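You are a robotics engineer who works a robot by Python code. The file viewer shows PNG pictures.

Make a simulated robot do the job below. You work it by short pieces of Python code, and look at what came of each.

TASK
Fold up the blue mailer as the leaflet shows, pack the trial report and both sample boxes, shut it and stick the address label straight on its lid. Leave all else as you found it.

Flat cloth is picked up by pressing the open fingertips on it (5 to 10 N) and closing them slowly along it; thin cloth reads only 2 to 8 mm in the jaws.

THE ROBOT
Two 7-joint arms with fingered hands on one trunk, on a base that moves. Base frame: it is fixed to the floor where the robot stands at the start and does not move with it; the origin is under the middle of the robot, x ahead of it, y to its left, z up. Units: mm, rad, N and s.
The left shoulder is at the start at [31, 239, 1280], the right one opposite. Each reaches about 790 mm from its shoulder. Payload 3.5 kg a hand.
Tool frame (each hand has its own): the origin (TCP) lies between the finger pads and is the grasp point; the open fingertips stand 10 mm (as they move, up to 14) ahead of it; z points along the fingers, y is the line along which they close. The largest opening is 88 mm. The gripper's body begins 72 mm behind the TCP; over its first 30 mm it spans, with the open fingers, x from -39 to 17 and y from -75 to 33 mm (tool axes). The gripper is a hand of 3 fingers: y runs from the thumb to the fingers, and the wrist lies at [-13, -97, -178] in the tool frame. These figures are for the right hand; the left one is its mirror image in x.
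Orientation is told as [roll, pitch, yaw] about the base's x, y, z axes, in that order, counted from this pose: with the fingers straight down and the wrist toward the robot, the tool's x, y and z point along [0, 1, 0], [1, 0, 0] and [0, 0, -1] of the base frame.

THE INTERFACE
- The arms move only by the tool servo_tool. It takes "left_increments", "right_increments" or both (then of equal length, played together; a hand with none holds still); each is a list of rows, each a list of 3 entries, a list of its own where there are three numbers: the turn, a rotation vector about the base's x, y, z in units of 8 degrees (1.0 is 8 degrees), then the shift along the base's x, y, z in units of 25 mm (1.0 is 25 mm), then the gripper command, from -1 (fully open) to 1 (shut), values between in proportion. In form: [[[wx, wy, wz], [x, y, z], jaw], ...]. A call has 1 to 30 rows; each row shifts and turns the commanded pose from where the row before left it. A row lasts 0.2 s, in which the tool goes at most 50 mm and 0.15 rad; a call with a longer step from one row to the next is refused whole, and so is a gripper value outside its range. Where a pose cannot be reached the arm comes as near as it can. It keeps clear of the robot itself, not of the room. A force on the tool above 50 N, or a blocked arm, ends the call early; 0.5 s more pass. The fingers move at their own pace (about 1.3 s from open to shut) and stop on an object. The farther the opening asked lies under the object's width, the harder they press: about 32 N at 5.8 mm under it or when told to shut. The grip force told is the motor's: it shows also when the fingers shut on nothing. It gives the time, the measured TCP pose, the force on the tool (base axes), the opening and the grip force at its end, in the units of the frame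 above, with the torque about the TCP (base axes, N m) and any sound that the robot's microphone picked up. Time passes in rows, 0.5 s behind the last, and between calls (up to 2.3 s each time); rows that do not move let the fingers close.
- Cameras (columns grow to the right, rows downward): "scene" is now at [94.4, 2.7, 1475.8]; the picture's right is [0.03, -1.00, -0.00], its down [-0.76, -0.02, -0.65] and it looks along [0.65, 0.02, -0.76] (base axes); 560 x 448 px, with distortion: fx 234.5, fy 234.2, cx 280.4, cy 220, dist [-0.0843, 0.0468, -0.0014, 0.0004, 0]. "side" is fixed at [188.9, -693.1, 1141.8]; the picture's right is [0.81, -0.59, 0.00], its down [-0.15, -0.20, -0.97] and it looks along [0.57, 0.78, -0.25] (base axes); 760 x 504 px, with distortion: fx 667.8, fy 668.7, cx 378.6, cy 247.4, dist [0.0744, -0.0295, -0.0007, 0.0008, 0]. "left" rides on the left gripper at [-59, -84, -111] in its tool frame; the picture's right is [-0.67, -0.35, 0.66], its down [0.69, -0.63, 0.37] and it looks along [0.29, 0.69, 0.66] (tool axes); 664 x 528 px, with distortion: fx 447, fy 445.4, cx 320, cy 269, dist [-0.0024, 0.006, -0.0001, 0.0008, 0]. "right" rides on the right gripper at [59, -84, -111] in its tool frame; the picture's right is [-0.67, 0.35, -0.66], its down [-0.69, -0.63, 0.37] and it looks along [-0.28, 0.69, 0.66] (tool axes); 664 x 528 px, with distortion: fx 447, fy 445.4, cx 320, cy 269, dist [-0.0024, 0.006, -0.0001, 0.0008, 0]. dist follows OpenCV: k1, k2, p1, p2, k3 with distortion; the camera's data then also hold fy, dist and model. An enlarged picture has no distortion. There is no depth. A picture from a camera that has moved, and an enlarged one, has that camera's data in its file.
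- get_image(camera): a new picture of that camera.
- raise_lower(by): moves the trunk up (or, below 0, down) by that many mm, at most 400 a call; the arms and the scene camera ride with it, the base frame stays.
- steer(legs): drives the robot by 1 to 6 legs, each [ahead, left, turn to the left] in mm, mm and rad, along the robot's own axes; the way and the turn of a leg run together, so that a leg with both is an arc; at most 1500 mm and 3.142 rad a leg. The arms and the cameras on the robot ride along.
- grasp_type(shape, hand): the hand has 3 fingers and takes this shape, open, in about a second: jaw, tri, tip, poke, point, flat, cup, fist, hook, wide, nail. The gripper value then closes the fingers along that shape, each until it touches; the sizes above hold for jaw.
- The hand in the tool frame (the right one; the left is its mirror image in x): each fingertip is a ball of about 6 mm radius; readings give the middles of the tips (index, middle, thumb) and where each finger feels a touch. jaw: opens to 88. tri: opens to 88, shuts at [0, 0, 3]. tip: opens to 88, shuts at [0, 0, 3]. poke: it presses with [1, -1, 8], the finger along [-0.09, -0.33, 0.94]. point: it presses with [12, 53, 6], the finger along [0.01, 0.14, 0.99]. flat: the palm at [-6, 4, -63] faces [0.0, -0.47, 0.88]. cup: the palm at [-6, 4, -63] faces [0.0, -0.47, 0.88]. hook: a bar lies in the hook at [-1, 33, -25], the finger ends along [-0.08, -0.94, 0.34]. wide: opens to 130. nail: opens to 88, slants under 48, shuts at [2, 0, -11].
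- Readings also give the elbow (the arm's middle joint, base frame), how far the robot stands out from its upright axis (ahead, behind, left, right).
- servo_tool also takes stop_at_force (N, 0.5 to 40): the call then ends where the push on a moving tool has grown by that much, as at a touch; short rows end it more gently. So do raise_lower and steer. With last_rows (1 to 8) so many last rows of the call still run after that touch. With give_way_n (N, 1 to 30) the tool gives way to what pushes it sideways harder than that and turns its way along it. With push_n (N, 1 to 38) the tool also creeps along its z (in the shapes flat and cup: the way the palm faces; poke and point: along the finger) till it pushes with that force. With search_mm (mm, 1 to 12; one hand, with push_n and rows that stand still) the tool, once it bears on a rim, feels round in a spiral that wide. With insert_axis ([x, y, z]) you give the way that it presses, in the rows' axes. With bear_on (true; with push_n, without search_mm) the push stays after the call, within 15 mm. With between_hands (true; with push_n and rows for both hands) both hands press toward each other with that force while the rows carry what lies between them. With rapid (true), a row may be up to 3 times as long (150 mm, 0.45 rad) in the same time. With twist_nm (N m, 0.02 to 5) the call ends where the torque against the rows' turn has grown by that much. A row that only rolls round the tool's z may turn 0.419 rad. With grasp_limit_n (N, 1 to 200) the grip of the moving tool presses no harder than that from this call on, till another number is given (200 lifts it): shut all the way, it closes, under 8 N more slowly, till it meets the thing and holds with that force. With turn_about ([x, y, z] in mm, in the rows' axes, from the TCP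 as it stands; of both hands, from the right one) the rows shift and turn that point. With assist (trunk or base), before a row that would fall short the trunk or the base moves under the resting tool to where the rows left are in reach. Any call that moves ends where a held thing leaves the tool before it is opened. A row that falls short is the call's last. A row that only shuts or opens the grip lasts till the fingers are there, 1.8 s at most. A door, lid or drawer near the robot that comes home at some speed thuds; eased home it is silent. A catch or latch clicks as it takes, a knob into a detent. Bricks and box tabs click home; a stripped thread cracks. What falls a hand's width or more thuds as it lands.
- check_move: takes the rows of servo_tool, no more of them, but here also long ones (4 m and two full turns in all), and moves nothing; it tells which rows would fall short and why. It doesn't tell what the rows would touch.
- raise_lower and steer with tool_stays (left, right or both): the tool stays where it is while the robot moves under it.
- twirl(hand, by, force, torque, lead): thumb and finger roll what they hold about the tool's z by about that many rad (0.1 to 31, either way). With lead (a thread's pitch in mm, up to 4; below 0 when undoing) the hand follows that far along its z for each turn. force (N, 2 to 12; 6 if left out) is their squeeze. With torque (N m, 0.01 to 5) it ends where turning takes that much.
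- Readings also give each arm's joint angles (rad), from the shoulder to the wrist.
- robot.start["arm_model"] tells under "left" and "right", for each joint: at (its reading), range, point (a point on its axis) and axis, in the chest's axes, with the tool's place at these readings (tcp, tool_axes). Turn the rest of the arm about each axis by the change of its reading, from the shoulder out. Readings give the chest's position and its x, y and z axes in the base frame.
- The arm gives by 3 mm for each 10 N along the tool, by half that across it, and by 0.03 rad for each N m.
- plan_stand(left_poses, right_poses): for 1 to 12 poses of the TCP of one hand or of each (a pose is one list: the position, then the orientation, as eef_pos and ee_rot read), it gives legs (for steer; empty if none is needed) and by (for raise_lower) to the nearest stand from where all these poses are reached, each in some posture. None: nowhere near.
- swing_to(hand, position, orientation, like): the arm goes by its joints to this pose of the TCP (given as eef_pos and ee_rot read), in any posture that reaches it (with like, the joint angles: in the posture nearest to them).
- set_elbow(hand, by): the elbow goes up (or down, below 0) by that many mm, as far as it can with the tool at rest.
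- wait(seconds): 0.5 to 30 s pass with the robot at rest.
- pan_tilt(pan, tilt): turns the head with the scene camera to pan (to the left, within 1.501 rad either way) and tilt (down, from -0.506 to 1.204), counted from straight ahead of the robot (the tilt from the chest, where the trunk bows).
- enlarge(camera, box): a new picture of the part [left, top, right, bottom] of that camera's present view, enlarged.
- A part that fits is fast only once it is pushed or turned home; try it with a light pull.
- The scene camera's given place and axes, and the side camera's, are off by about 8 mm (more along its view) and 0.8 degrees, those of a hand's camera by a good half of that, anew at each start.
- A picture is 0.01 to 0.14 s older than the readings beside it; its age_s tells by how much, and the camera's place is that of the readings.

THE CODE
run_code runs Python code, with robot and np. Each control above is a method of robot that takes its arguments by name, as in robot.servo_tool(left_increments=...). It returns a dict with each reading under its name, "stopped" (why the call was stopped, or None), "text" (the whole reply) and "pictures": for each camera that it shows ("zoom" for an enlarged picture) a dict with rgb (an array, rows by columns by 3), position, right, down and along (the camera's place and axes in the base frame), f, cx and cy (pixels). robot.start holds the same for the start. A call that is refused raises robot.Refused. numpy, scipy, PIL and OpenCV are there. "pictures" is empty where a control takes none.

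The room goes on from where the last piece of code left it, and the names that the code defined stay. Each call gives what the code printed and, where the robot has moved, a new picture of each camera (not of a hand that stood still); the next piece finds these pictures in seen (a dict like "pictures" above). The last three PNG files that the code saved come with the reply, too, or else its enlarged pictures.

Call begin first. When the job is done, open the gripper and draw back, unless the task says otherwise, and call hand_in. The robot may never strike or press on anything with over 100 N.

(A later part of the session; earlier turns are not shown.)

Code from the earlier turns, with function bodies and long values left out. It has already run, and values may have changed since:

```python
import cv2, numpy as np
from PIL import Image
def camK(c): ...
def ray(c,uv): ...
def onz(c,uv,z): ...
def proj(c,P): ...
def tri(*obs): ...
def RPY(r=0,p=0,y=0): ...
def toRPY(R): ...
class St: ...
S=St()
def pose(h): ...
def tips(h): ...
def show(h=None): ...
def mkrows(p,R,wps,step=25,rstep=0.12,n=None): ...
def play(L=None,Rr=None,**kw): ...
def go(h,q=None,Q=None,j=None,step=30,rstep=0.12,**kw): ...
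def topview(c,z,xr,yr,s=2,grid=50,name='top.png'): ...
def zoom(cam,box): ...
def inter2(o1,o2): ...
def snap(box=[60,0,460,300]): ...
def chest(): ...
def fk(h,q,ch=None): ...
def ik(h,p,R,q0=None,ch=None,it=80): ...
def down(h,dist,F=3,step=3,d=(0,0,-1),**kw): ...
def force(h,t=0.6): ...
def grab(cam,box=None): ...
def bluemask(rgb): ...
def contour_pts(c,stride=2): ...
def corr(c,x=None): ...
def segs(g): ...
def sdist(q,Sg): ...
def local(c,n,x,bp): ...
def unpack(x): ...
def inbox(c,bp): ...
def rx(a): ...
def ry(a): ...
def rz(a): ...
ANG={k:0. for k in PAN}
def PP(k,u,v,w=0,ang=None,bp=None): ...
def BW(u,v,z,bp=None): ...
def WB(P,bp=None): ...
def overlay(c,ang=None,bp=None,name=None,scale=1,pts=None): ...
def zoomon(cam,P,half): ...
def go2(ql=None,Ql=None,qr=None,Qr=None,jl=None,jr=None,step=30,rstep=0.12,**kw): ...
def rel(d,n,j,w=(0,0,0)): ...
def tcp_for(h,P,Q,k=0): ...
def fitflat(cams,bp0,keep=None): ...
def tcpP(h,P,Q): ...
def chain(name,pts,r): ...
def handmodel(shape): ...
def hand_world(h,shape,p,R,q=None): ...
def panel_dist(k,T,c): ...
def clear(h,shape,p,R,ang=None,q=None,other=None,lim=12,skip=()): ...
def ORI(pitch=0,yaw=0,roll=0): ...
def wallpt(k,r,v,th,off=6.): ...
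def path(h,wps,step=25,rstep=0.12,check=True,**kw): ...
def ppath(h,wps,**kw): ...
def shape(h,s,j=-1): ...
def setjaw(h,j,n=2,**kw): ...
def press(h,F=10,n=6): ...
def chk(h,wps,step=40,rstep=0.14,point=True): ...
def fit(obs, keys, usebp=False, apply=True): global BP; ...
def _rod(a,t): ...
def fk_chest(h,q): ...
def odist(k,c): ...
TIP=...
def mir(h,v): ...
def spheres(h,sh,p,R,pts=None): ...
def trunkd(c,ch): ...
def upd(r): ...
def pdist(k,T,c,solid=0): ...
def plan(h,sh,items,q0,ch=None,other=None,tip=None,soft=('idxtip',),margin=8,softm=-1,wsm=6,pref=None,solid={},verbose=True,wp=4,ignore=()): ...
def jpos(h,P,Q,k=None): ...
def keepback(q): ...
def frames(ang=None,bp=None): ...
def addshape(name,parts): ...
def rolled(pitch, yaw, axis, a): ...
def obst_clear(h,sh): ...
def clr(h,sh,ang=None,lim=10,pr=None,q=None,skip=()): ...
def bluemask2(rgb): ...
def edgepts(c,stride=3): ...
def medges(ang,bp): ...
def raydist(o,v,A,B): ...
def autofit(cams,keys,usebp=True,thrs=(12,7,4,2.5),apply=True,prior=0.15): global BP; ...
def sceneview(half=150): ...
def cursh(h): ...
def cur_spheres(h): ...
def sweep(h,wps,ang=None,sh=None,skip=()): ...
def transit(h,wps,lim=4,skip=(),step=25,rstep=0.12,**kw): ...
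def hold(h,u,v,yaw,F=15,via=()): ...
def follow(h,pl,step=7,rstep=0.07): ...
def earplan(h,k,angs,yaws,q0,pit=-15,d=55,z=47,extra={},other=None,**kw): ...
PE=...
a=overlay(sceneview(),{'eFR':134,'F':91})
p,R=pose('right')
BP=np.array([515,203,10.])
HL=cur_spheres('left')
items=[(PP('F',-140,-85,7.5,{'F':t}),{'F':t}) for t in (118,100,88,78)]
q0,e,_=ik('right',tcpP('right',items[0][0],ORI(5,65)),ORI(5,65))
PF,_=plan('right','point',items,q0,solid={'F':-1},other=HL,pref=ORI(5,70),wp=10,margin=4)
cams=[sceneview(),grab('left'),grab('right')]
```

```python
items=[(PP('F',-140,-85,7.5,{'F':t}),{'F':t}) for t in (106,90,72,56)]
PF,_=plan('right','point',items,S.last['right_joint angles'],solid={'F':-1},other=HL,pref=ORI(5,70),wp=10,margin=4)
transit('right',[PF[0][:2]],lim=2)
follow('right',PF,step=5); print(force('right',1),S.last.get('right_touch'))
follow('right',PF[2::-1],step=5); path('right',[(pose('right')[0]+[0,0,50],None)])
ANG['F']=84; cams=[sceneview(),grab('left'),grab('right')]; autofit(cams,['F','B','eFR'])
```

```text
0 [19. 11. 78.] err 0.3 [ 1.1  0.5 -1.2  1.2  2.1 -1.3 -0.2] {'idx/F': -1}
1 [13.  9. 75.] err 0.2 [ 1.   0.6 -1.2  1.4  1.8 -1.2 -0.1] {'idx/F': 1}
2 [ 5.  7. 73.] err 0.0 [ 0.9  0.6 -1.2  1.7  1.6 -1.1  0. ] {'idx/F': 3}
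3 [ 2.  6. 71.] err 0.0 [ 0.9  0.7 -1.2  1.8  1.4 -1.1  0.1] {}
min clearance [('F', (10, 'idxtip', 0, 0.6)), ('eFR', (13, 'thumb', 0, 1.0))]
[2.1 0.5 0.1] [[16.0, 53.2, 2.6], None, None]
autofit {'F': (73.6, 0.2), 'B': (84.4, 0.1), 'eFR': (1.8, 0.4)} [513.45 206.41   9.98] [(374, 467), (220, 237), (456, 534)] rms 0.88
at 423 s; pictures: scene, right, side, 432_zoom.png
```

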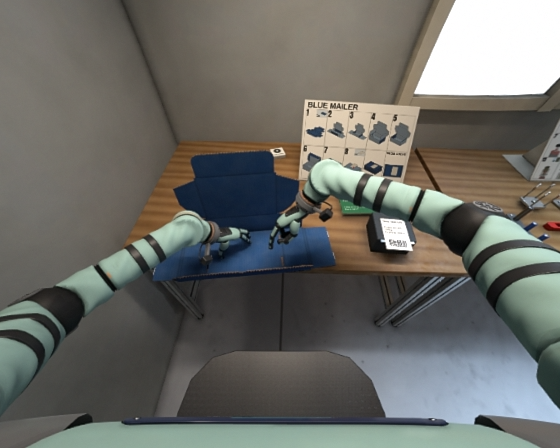

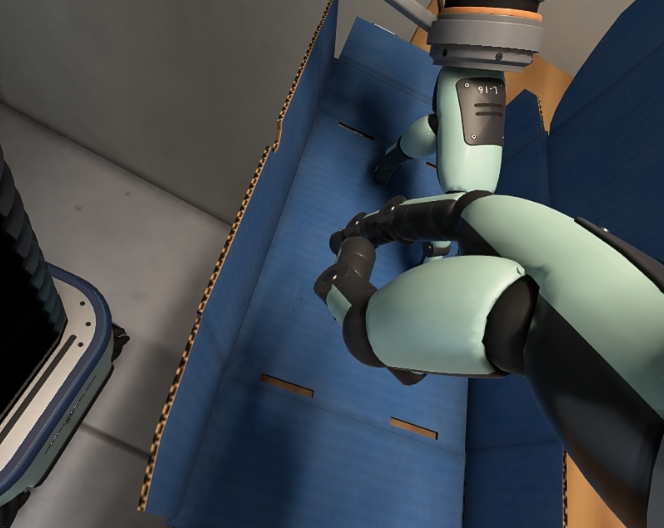

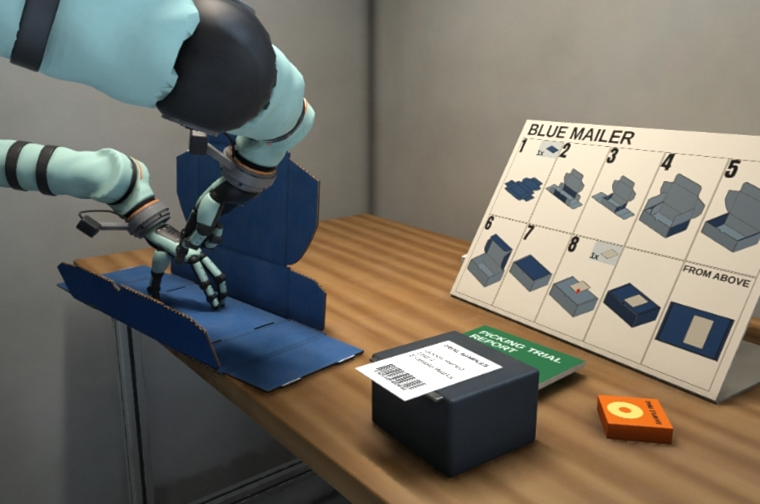

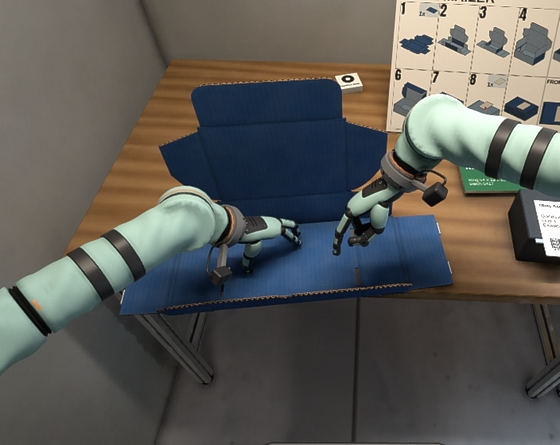

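```python
items=[(PP('F',-140,-30,-7.5,{'F':t}),{'F':t}) for t in (66,85,105,121)]
q0,e,_=ik('right',tcpP('right',items[0][0],ORI(-25,30)),ORI(-25,30))
PF,_=plan('right','point',items,q0,solid={'F':1},other=HL,pref=ORI(-28,30),wp=10)
transit('right',[(pose('right')[0]+[-70,-20,10],None),(PF[0][0]+[-25,-15,50],PF[0][1]),(PF[0][0]+[-6,0,0],PF[0][1])])
follow('right',PF); print(force('right',1)); follow('right',PF[2::-1])
ANG['F']=85; cams=[sceneview(),grab('left'),grab('side',[20,80,460,420])]; autofit(cams,['F','B'])
Q=ORI(0,5)
transit('right',[(tcpP('right',BW(-140,-250,110),Q),Q),(tcpP('right',BW(92,-240,60),Q),Q),(tcpP('right',BW(92,-240,13),Q),Q)])
r=down('right',10,F=1.5,step=1); print(WB(tips('right')[0]))
```

```text
0 [ -3. -35.  29.] err 0.2 [ 0.   0.3 -1.   1.8 -0.7 -0.6  1.1] {'idx/F': 5, 'idxtip/F': 0}
1 [ -1. -32.  29.] err 0.0 [ 0.2  0.3 -1.   1.8 -0.4 -0.7  1.1] {'idxtip/F': 0}
2 [ -0. -30.  30.] err 0.0 [ 0.3  0.3 -1.   1.8 -0.2 -0.7  1.1] {'idxtip/F': 0}
3 [ -0. -29.  30.] err 0.0 [ 0.3  0.3 -1.   1.7 -0.2 -0.7  1.1] {'idxtip/F': 0}
min clearance [('F', (13, 'idxtip', 2, 1.0)), ('eFR', (37, 'idxtip', 0, 0.57))]
[-3.8 -0.2  1.9]
autofit {'F': (88.8, 0.1), 'B': (84.2, 0.1)} [513.39 206.87  10.22] [(389, 467), (607, 628), (550, 597)] rms 0.84
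min clearance [('table', (7, 'idxtip', 2, 1.0)), ('IR', (13, 'idxtip', 2, 1.0))]
STOPPED stopped in row 10 (right hand): the force on the tool changed by as much as was asked; the commanded pose now lies on the row's line, as far along as the tool got
[  91.69 -241.32    3.72]
at 449 s; pictures: scene, right, side, 448_zoom.png, 450_zoom.png
```

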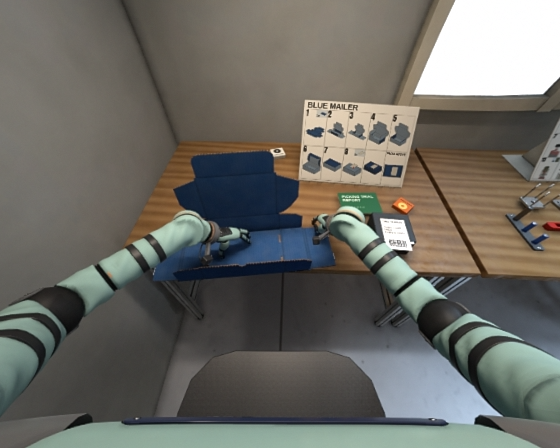

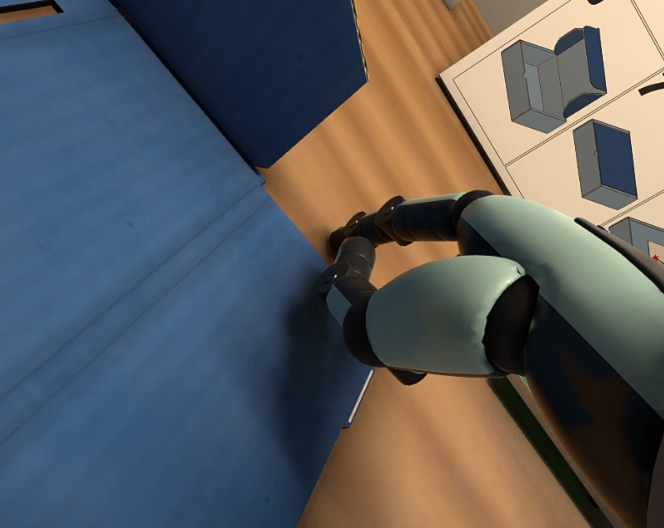

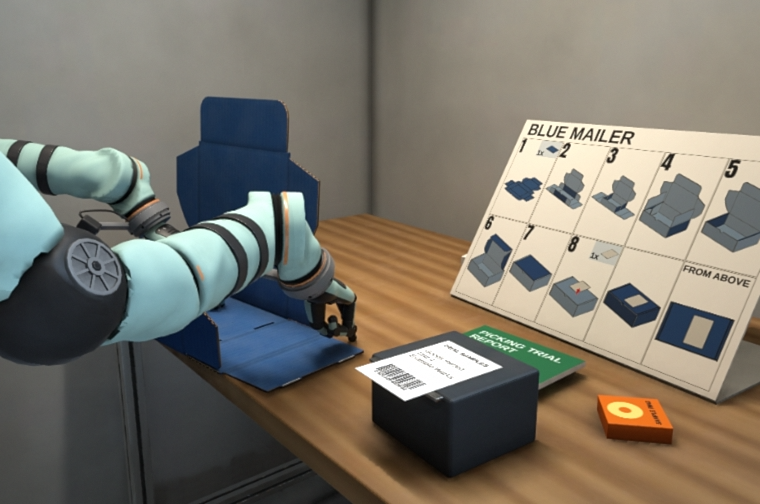

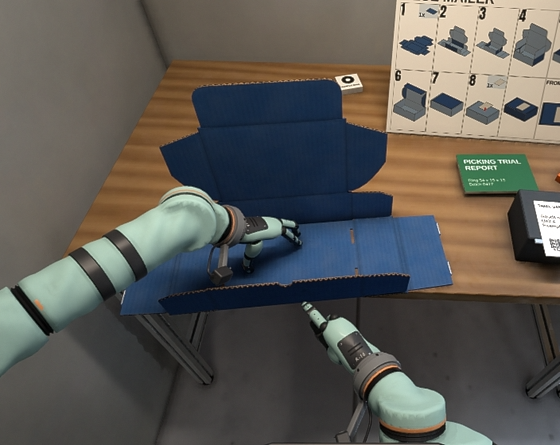

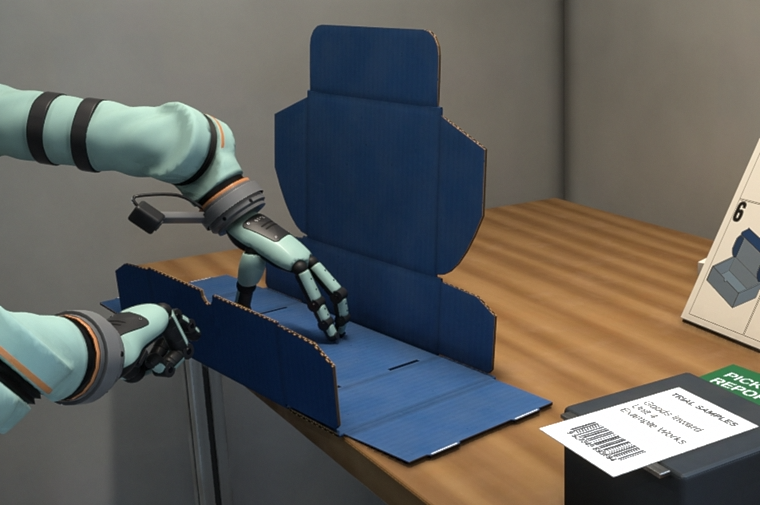

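```python
press('left',4)
d=rz(6)@np.array([-48,-4,0]); r=play(None,rel(d,14,-1)); print(r['right_force'])
play(None,rel([4,0,0],1,-1)+rel([0,0,40],3,-1))
press('left',16)
BP=BP+[-5,0,-7.5]; cams=[sceneview(),grab('left'),grab('right')]; autofit(cams,['F','B'],thrs=(20,12,7,4,2.5)); overlay(cams[0],name='a.png'); print(WB(tips('left')))
```

```text
press [518.6, 235.7, 811.5] [1.6, -1.6, 3.2] [None, [7.9, 53.1, 9.6], None]
[0.9, 0.7, 1.9]
press [519.1, 235.1, 811.2] [-2.1, 0.4, 15.6] [None, [8.1, 51.7, 8.6], [-0.2, -51.5, 6.1]]
autofit {'F': (88.9, 0.2), 'B': (83.3, 0.1)} [507.02 209.97   2.94] [(324, 432), (423, 522), (458, 493)] rms 0.83
[[ 40.37 -17.95  10.47]
 [ 51.85  -9.24   9.86]
 [-18.9   64.19   8.67]]
at 458 s; pictures: scene, right, left, side, a.png
```

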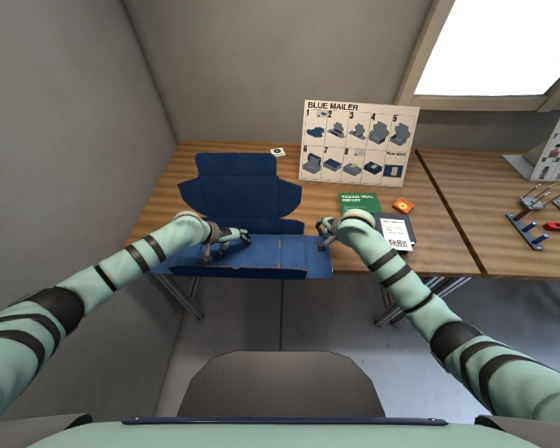

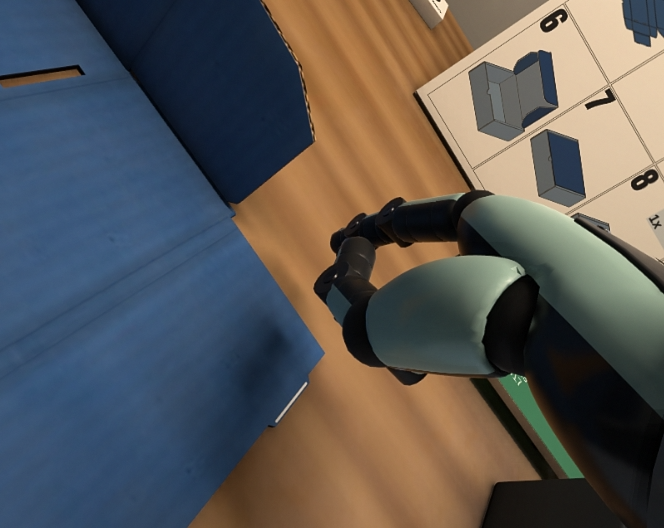

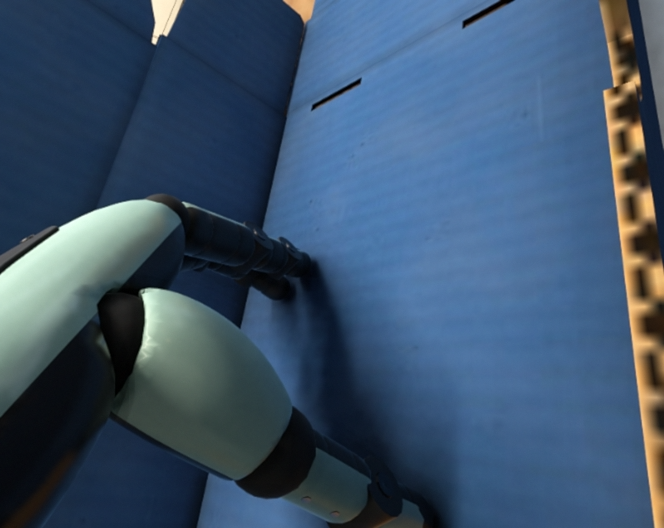

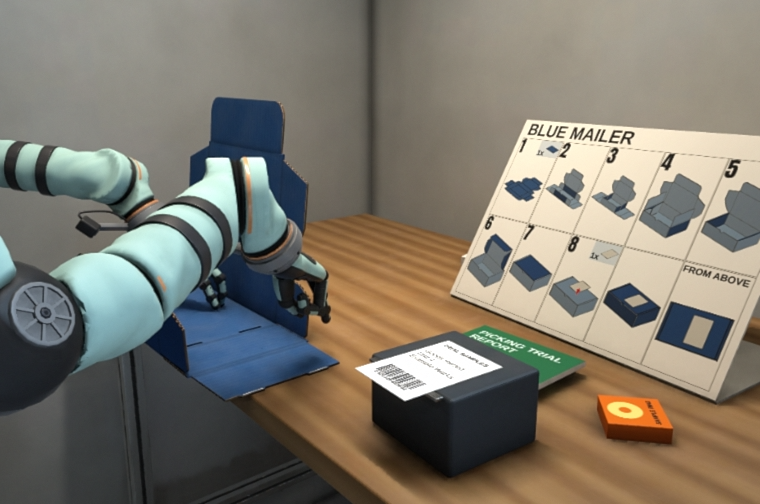

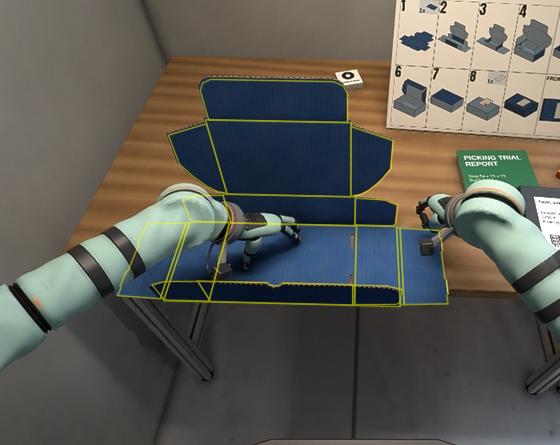

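```python
HL=cur_spheres('left')
def earplan(h,k,angs,yaws,zs,q0,pit=-5,d=60,extra={},other=None,**kw):
    s=1 if k[-1]=='L' else -1; f=-1 if k[1]=='F' else 1; ds=d if isinstance(d,(list,tuple)) else [d]*len(angs)
    items=[(PP(k,f*(80+z),s*(117+dd),-7.5,{k:t,**extra}),{k:t,**extra}) for t,z,dd in zip(angs,zs,ds)]; prefs=[ORI(pit,y) for y in yaws]
    q0,e,_=ik(h,tcpP(h,items[0][0],prefs[0]),prefs[0],q0)
    return plan(h,'point',items,q0,solid={k:1},other=other,pref=prefs,wp=10,wsm=4,margin=5,**kw)[0]
PE=earplan('right','eFR',(-12,10,25,45,68,90,112,133),(10,18,28,42,58,72,84,92),(9,9,11,14,17,20,22,24),S.last['right_joint angles'],other=HL)
transit('right',[(tcpP('right',BW(-60,-250,105),ORI(0,10)),ORI(0,10)),(PE[0][0]+[-20,-20,95],PE[0][1]),(PE[0][0]+[-8,0,0],PE[0][1])])
follow('right',PE[:3],step=4); print(force('right'),S.last.get('right_touch'))
ANG['eFR']=25; cams=[sceneview(),grab('left'),grab('right')]; autofit(cams,['F','B','eFR']); overlay(cams[0],name='a.png');
```

```text
0 [-1. -7. 10.] err 0.0 [-0.1  0.3 -0.8  2.   0.  -1.3  1.1] {'idx/eFR': 4, 'idxtip/eFR': 0}
1 [-0. -6. 17.] err 0.0 [ 0.   0.4 -0.7  2.   0.2 -1.3  1. ] {'idx/eFR': 4, 'idxtip/eFR': 0}
2 [-0. -6. 26.] err 0.0 [ 0.1  0.5 -0.7  2.   0.4 -1.2  0.8] {'idx/eFR': 4, 'idxtip/eFR': 0}
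3 [-0. -6. 39.] err 0.0 [ 0.3  0.5 -0.7  1.9  0.6 -1.   0.5] {'idx/eFR': 4, 'idxtip/eFR': 0}
4 [-2. -6. 53.] err 0.0 [ 0.4  0.6 -0.8  1.7  0.9 -0.9  0.2] {'idx/eFR': 4, 'idxtip/eFR': 0}
5 [-1. -6. 69.] err 0.0 [ 0.6  0.6 -0.9  1.5  1.3 -0.9 -0.2] {'idx/eFR': 4, 'idxtip/eFR': 0}
6 [ 0. -6. 81.] err 0.0 [ 0.7  0.5 -0.9  1.3  1.6 -1.  -0.6] {'idx/eFR': 4, 'idxtip/eFR': 0}
7 [ 1. -7. 91.] err 0.1 [ 0.8  0.4 -0.9  1.2  1.8 -1.1 -0.8] {'idx/eFR': 4}
min clearance [('SR', (21, 'idxtip', 2, 1.0)), ('eFR', (22, 'idxtip', 2, 1.0))]
[-1.  -0.1  0.1] [[8.3, 58.2, 3.9], None, None]
autofit {'F': (88.5, 0.2), 'B': (82.8, 0.1), 'eFR': (28.5, 0.5)} [506.73 212.83   2.96] [(373, 447), (333, 364), (436, 476)] rms 0.82
at 469 s; pictures: scene, right, left, side, a.png
```

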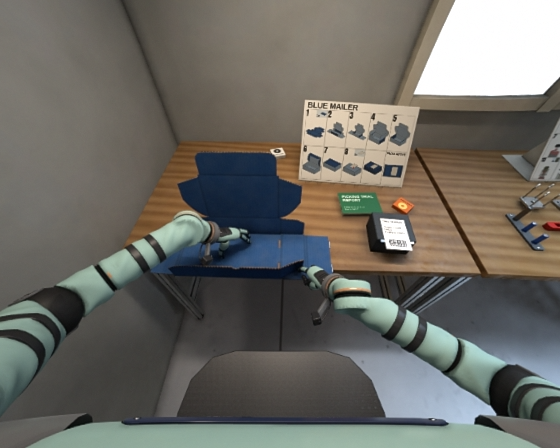

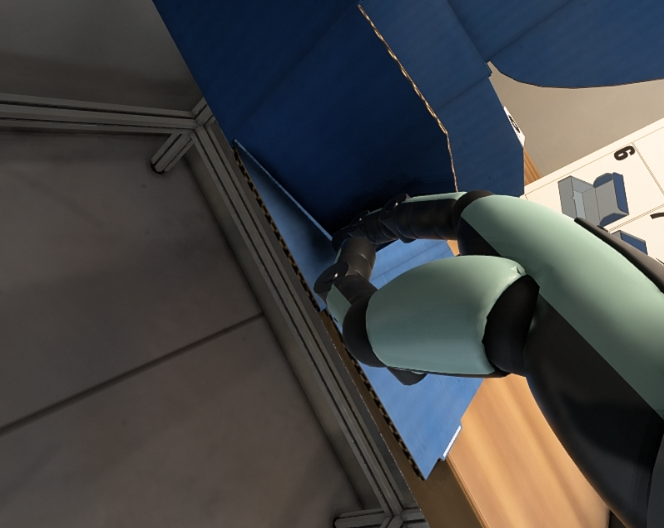

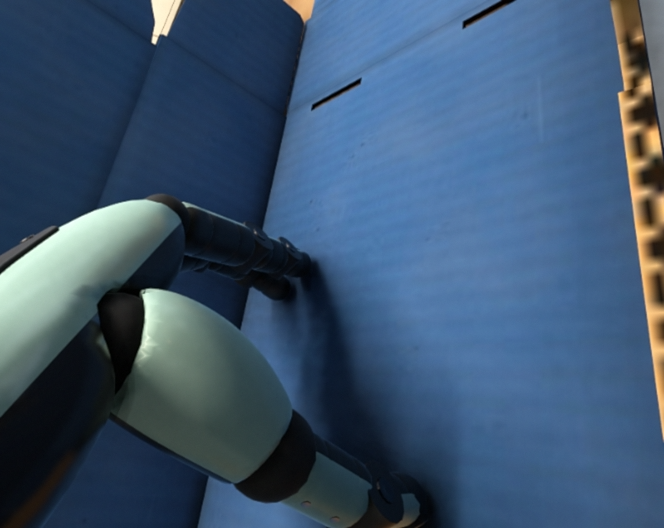

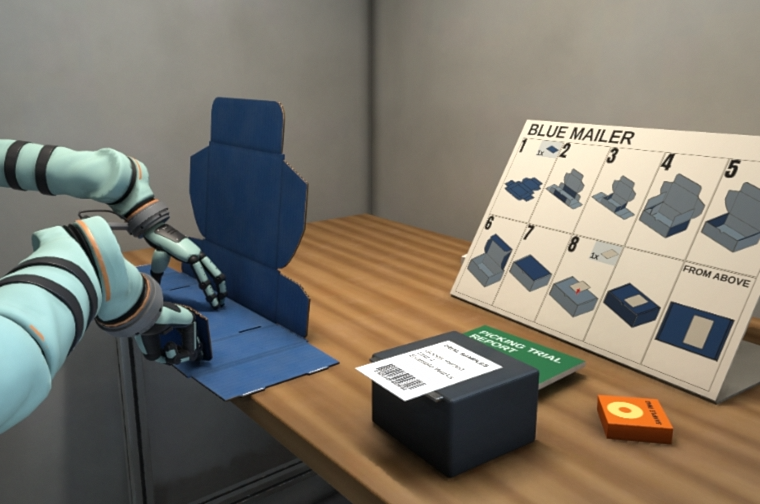

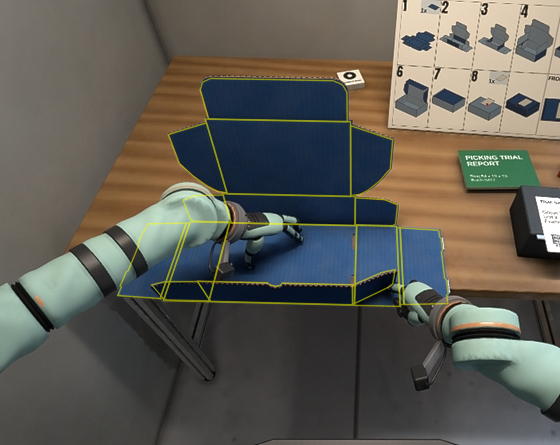

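```python
def run_guard(h,pl,step=6,fmax=4.5,rstep=0.07):
    for w in pl:
        r=path(h,[w[:2]],step=step,rstep=rstep); F=np.array(r[h+'_force']); print('  F',F,end='')
        if r.get('stopped') or np.linalg.norm(F)>fmax: print(' GUARD'); raise RuntimeError('force')
    print()
run_guard('right',PE[3:]); robot.wait(seconds=1)
a=overlay(sceneview(),{'eFR':133})
follow('right',PE[6:3:-1])
ANG.update(eFR=97); cams=[sceneview(),grab('left'),grab('right'),grab('side',[20,80,460,420])]; autofit(cams,['F','B','eFR'])
Image.fromarray(np.hstack([a,overlay(cams[0])])).save('a.png'); overlay(cams[1],name='b.png');
```

```text
F [ 0.2 -1.2 -0.1]  F [-1.2 -1.   0.1]  F [-0.1 -0.6 -0.1]  F [0.  0.2 0.3]  F [ 0.7 -1.1  0.4]
autofit {'F': (82.8, 0.3), 'B': (82.7, 0.1), 'eFR': (95.5, 0.6)} [506.95 213.12   2.88] [(378, 453), (210, 232), (340, 497), (259, 261)] rms 0.86
at 485 s; pictures: scene, right, side, a.png, b.png
```

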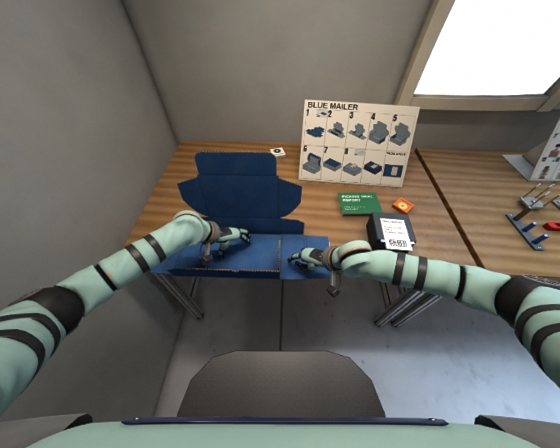

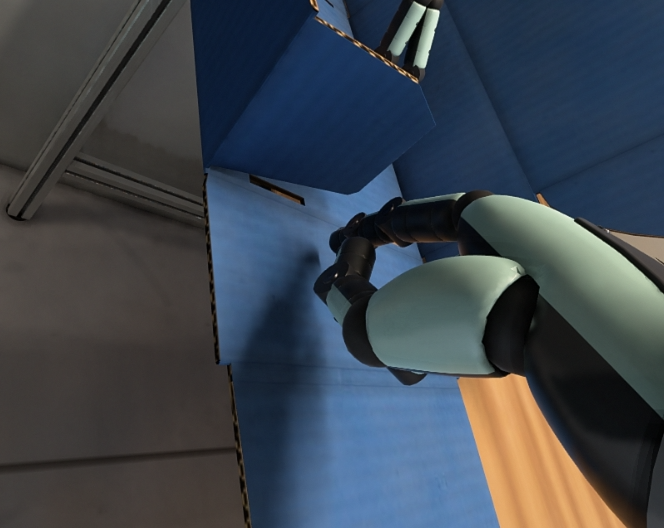

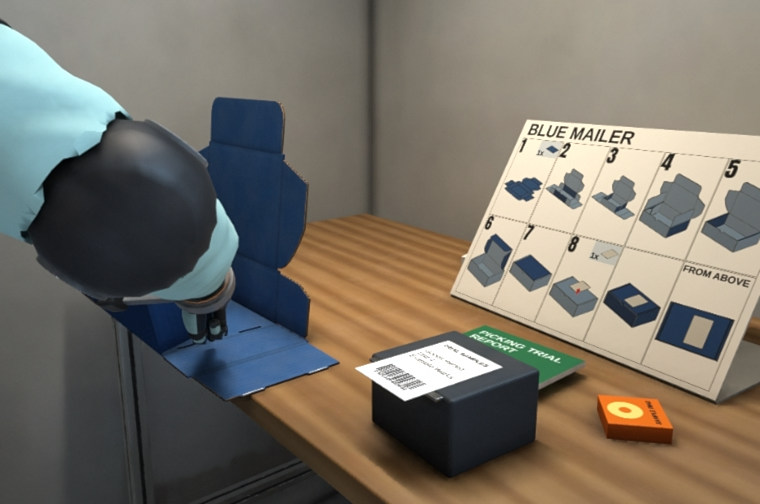

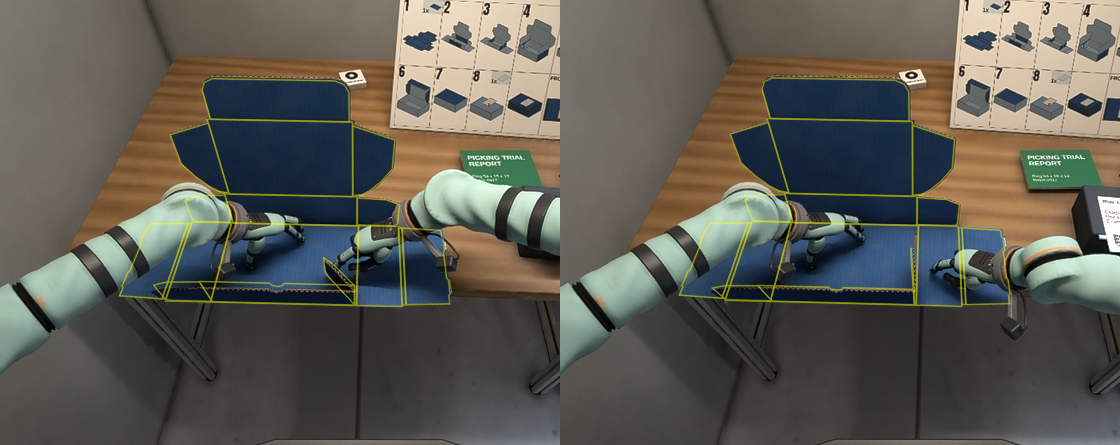

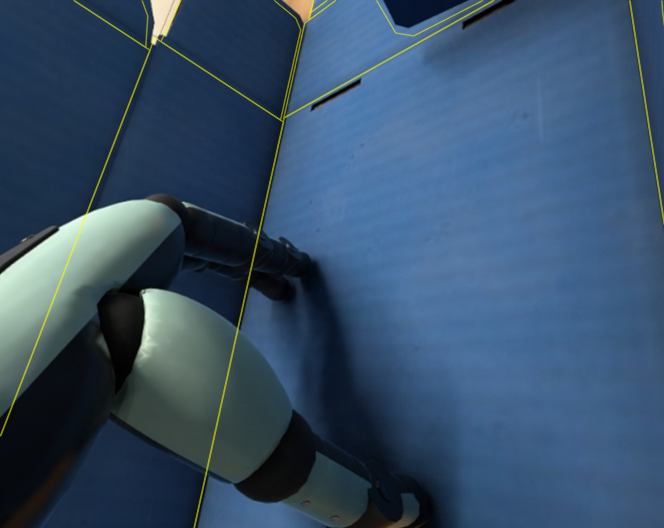

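```python
path('right',[(pose('right')[0]+[-10,-40,70],None)])
r=upd(robot.steer(legs=[[55,0,0]],tool_stays='left')); print(r['robot x, y, heading'],r['left_force'],r['left_eef_pos'],r['left_joint angles'])
press('left',16)
cams=[sceneview(),grab('left'),grab('right')]; autofit(cams,['F','B','eFR'])
HL=cur_spheres('left')
PE=earplan('right','eBR',(-12,10,25,45,68,90,112,133),(85,88,90,90,90,88,82,76),(9,9,10,12,13,14,15,16),S.last['right_joint angles'],other=HL,pit=-3,d=[63,63,62,61,60,58,58,58])
```

```text
[103.1, 55.7, 0.074] [0.9, 0.7, 14.3] [519.0, 235.7, 811.1] [0.464, 0.747, -0.812, 1.695, 1.162, -0.923, 0.068]
press [519.1, 235.3, 811.3] [1.8, 0.4, 15.5] [None, [7.5, 51.5, 9.3], [-3.1, -50.3, 6.7]]
autofit {'F': (81.3, 0.3), 'B': (82.4, 0.1), 'eFR': (95.7, 0.5)} [506.34 211.85   3.06] [(424, 486), (214, 236), (732, 833)] rms 0.91
0 [21. 13. 69.] err 0.8 [ 1.1  0.4 -1.4  0.6  2.5 -1.3 -0.5] {'idx/eBR': 1, 'thumbtip/eBR': 1}
1 [16. -1. 85.] err 0.3 [ 1.1  0.4 -1.3  0.6  2.5 -1.3 -1. ] {'idx/eBR': 2}
2 [10. -7. 92.] err 0.2 [ 1.   0.5 -1.2  0.7  2.5 -1.3 -1.2] {'idx/eBR': 2}
3 [ 5. -7. 92.] err 0.1 [ 0.9  0.6 -1.2  1.   2.4 -1.1 -1.1] {'idx/eBR': 3}
4 [ 2. -6. 91.] err 0.0 [ 0.9  0.6 -1.3  1.2  2.2 -0.9 -1. ] {'idx/eBR': 4, 'idxtip/eBR': 0}
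5 [ 1. -5. 89.] err 0.0 [ 1.   0.6 -1.4  1.3  2.1 -0.8 -0.9] {'idx/eBR': 4, 'idxtip/eBR': 0}
6 [ 0. -4. 83.] err 0.0 [ 1.   0.6 -1.4  1.4  1.9 -0.6 -0.7] {'idx/eBR': 5, 'idxtip/eBR': 0}
7 [ 0. -4. 78.] err 0.0 [ 1.1  0.6 -1.5  1.4  1.7 -0.5 -0.4] {'idx/eBR': 4, 'idxtip/eBR': 0}
at 493 s; pictures: scene, right, side, 508_zoom.png
```

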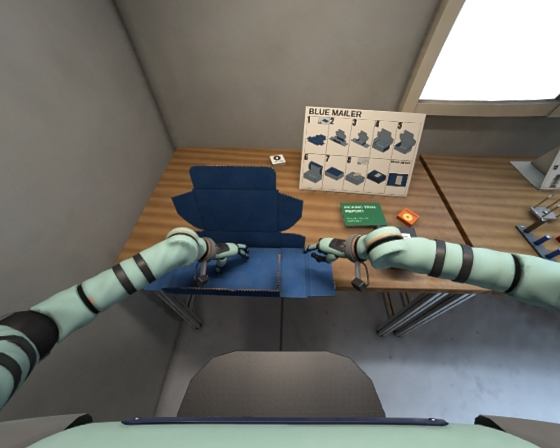

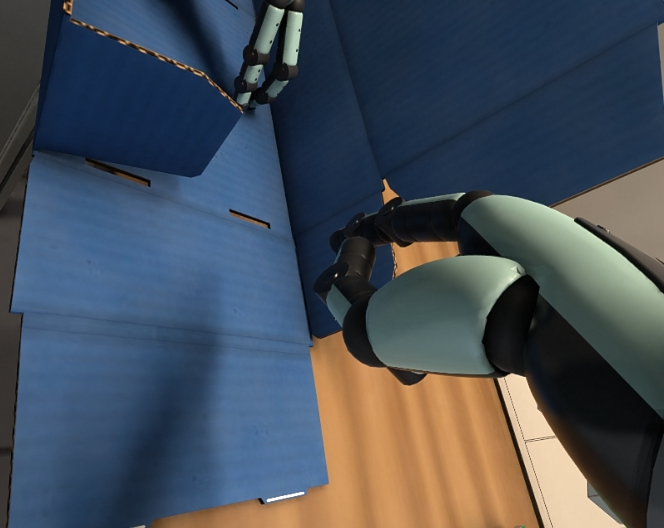

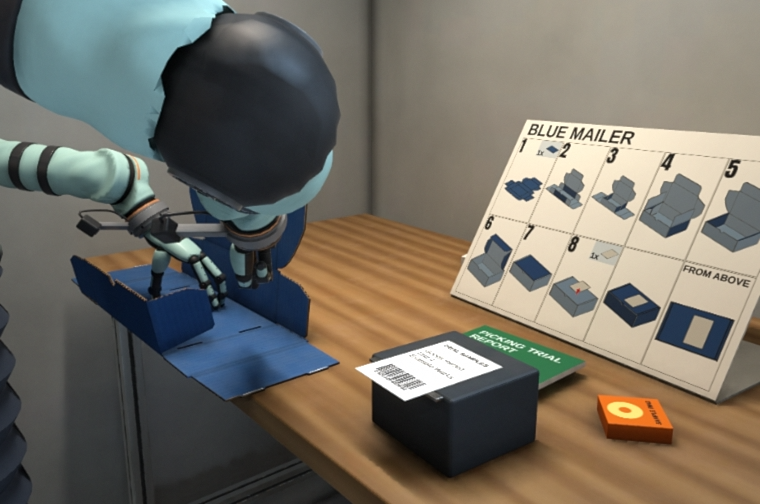

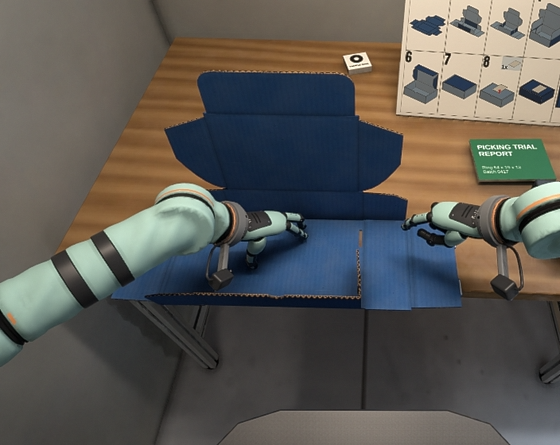

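```python
print(WB(PE[0][0]+PE[0][1]@TIP['point']))
p0=PE[0][0]+[0,0,2]
transit('right',[(p0+[-10,-45,70],PE[0][1]),(p0+[0,-35,6],PE[0][1]),(p0,PE[0][1])],lim=0)
run_guard('right',PE[1:3],step=4)
ANG['eBR']=25; cams=[sceneview(),grab('left'),grab('right')]; autofit(cams,['F','B','eBR']); overlay(cams[0],name='a.png');
```

```text
[ 101.44 -177.06    7.73]
min clearance [('table', (4, 'idxtip', 2, 1.0)), ('eBR', (7, 'thumbtip', 2, 1.0))]
  F [ 0.6  0.  -0.1]  F [ 1.8 -0.6 -0.6]
autofit {'F': (79.8, 0.3), 'B': (82.5, 0.1), 'eBR': (26.4, 0.3)} [505.8  212.17   2.74] [(403, 494), (165, 199), (677, 794)] rms 0.85
at 502 s; pictures: scene, right, side, a.png
```

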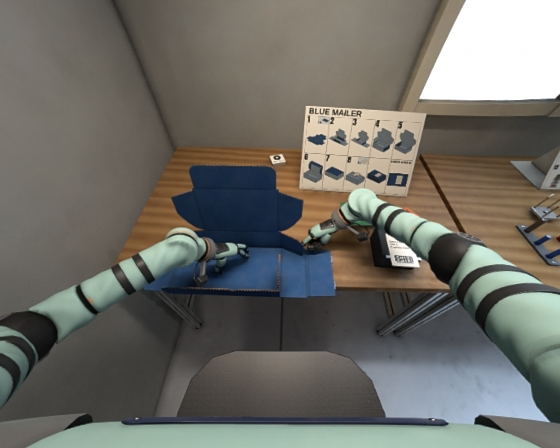

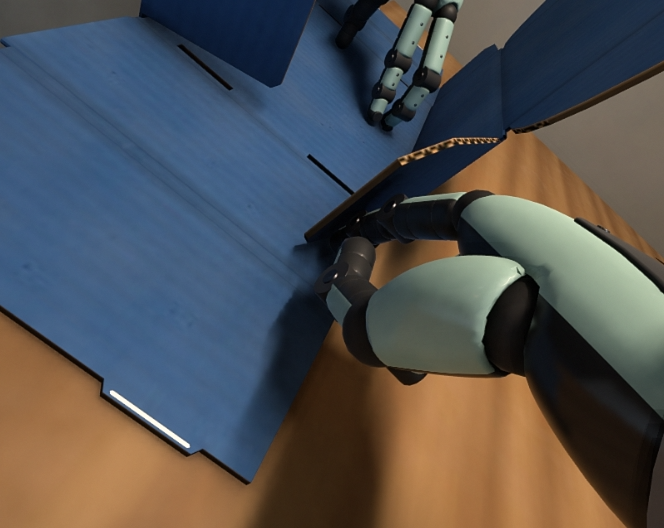

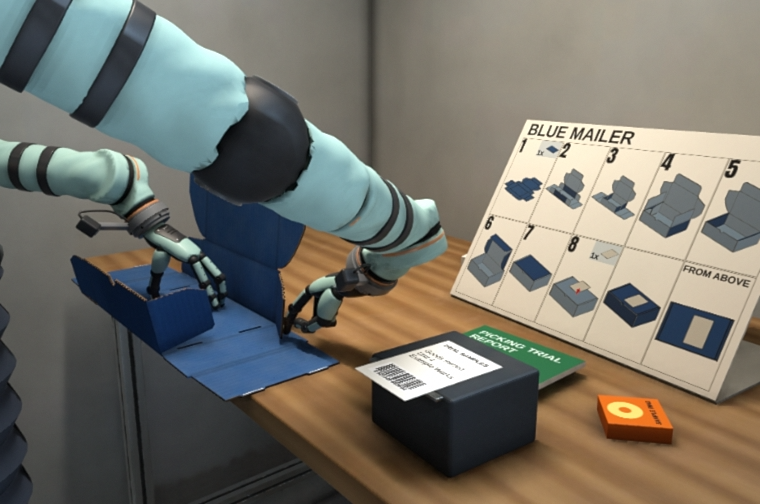

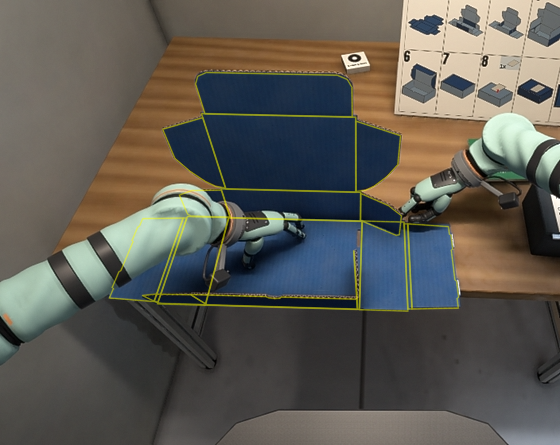

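```python
run_guard('right',PE[3:]); robot.wait(seconds=1)
a=overlay(sceneview(),{'eBR':133})
follow('right',PE[6:3:-1])
path('right',[(pose('right')[0]+[-25,-35,60],None)])
ANG.update(eBR=95); cams=[sceneview(),grab('left'),grab('right'),grab('side',[20,80,460,420])]; autofit(cams,['F','B','eFR','eBR'])
Image.fromarray(np.hstack([a,overlay(cams[0])])).save('a.png'); overlay(cams[2],name='b.png');
```

```text
F [1.4 0.3 0.3]  F [ 0.6 -1.2  0. ]  F [-0.5 -1.3 -0.6]  F [-0.2 -0.4  0.2]  F [-0.3 -0.8  0.4]
autofit {'F': (80.0, 0.2), 'B': (79.6, 0.1), 'eFR': (95.0, 0.7), 'eBR': (100.0, 0.3)} [505.99 212.02   3.  ] [(432, 516), (279, 341), (551, 598), (354, 378)] rms 0.92
at 518 s; pictures: scene, right, side, a.png, b.png
```

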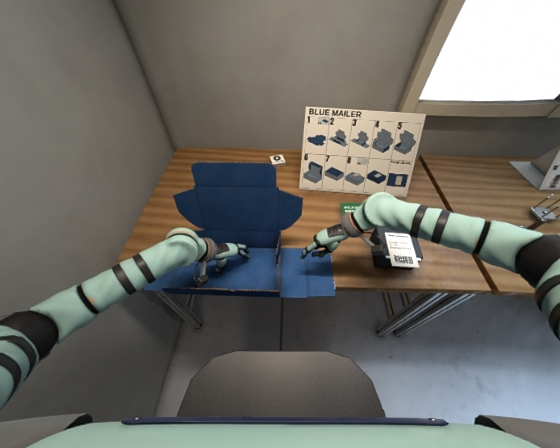

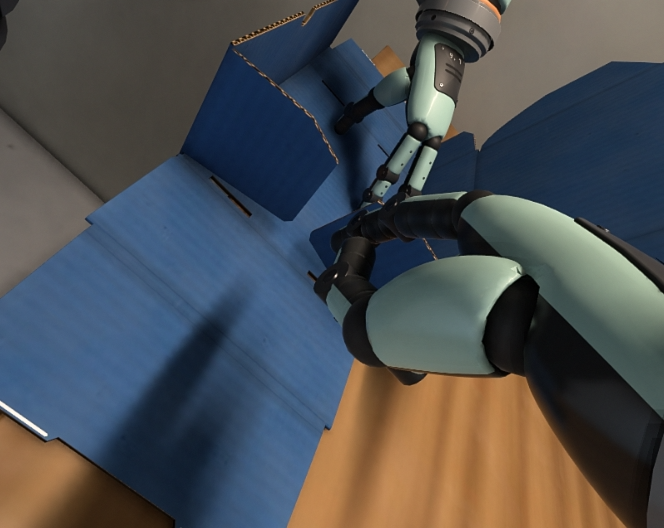

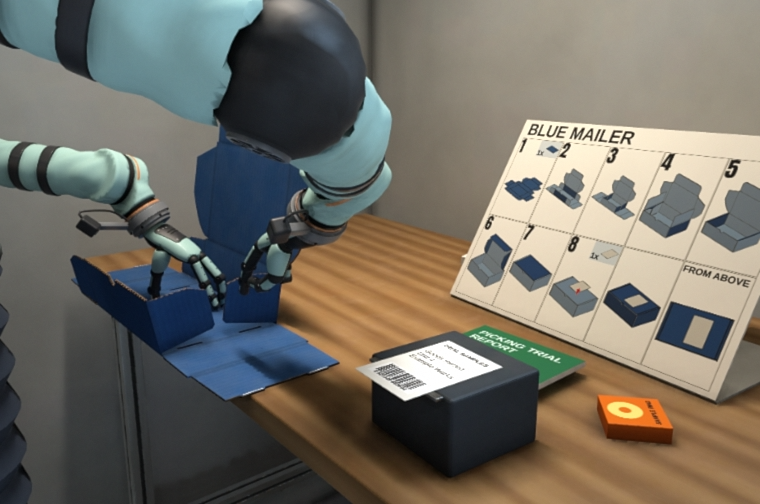

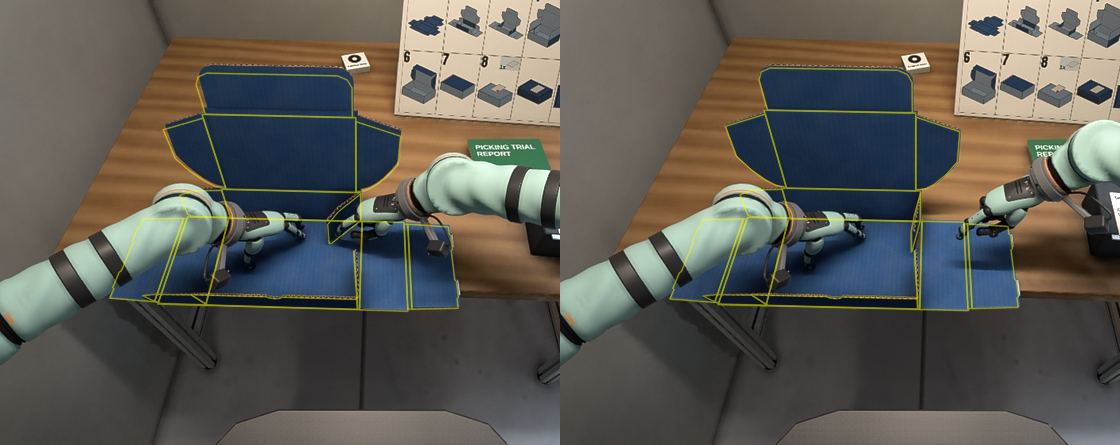

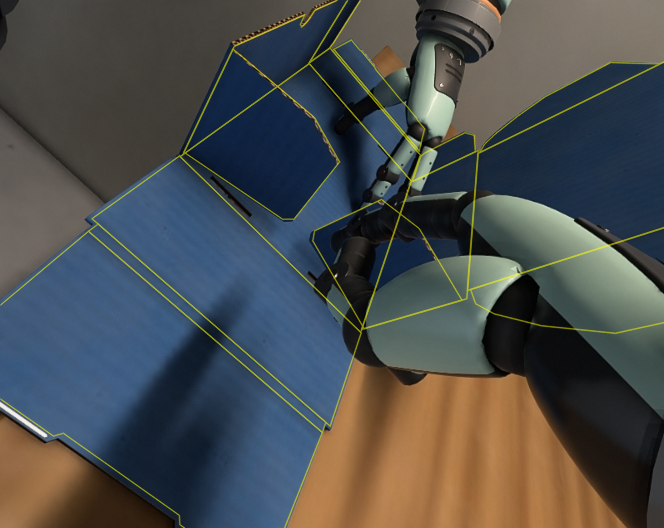

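```python
play(rel([0,0,15],2,-1),None)
Q=ORI(-5,-20)
transit('left',[(pose('left')[0]+[0,0,85],None),(tcpP('left',BW(-110,190,120),Q),Q)],skip=('floor','table'))
shape('left','point'); path('right',[(pose('right')[0]+[-20,0,30],ORI(0,55))]); shape('right','jaw')
hold('right',14,-20,52,F=16)
cams=[sceneview(),grab('left'),grab('right')]; autofit(cams,['F','B','eFR','eBR'])
HR=cur_spheres('right')
PE=earplan('left','eFL',(-12,10,25,45,68,90,112,133),(-10,-18,-28,-42,-58,-72,-84,-92),(9,9,10,12,14,16,18,20),S.last['left_joint angles'],other=HR)
```

```text
min clearance [('wall', (15, 'upper', 1, 0.82)), ('F', (25, 'thumbtip', 1, 0.41))]
  !! left elbow [2.9, 588.8, 1208.9]
  !! left elbow [2.9, 588.8, 1208.9]
  !! left elbow [6.1, 590.9, 1210.7]
  !! left elbow [6.1, 590.9, 1210.7]
min clearance [('floor', (7, 'midtip', 1, 1.0)), ('table', (10, 'midtip', 1, 1.0))]
  !! left elbow [4.0, 587.9, 1207.3]
  !! left elbow [4.0, 587.9, 1207.3]
  !! left elbow [4.0, 587.9, 1207.3]
STOPPED stopped in row 8 (right hand): the force on the tool changed by as much as was asked; the commanded pose now lies on the row's line, as far along as the tool got
  !! left elbow [5.3, 585.4, 1209.9]
press [520.1, 191.5, 811.3] [-0.9, -3.4, 15.9] [None, [-8.0, 51.8, 9.1], [-0.4, -49.7, 6.3]]
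autofit {'F': (79.4, 0.2), 'B': (79.3, 0.1), 'eFR': (96.6, 1.4), 'eBR': (100.0, 13.3)} [506.57 210.77   3.33] [(420, 492), (498, 552), (485, 766)] rms 0.86
0 [  2. -10.  -9.] err 0.1 [-0.5  0.8 -0.3  2.1  0.3 -0.6  0.7] {'idx/eFL': 3, 'idxtip/eFL': 0}
1 [  1. -10. -16.] err 0.1 [-0.4  1.  -0.3  2.   0.4 -0.5  0.6] {'idx/eFL': 3, 'idxtip/eFL': 0}
2 [  1.  -9. -26.] err 0.1 [-0.2  1.1 -0.5  2.   0.7 -0.4  0.4] {'idx/eFL': 3, 'idxtip/eFL': 0}
3 [  3.  -8. -37.] err 0.1 [-0.   1.3 -0.7  1.9  1.  -0.3  0.1] {'idx/eFL': 3, 'idxtip/eFL': 0}
4 [  2.  -5. -52.] err 0.1 [ 0.2  1.2 -0.8  1.8  1.7 -0.5 -0.7] {'idx/eFL': 3, 'idxtip/eFL': 0}
5 [  1.  -5. -69.] err 0.0 [ 0.3  1.1 -0.8  1.6  2.1 -0.8 -1. ] {'idx/eFL': 4, 'idxtip/eFL': 0}
6 [  0.  -5. -82.] err 0.0 [ 0.5  1.  -0.8  1.5  2.2 -1.1 -1.1] {'idx/eFL': 5, 'idxtip/eFL': 0}
7 [ -0.  -5. -91.] err 0.0 [ 0.5  1.  -0.9  1.5  2.2 -1.2 -1.1] {'idx/eFL': 5}
at 539 s; pictures: scene, right, left, side, 566_zoom.png
```

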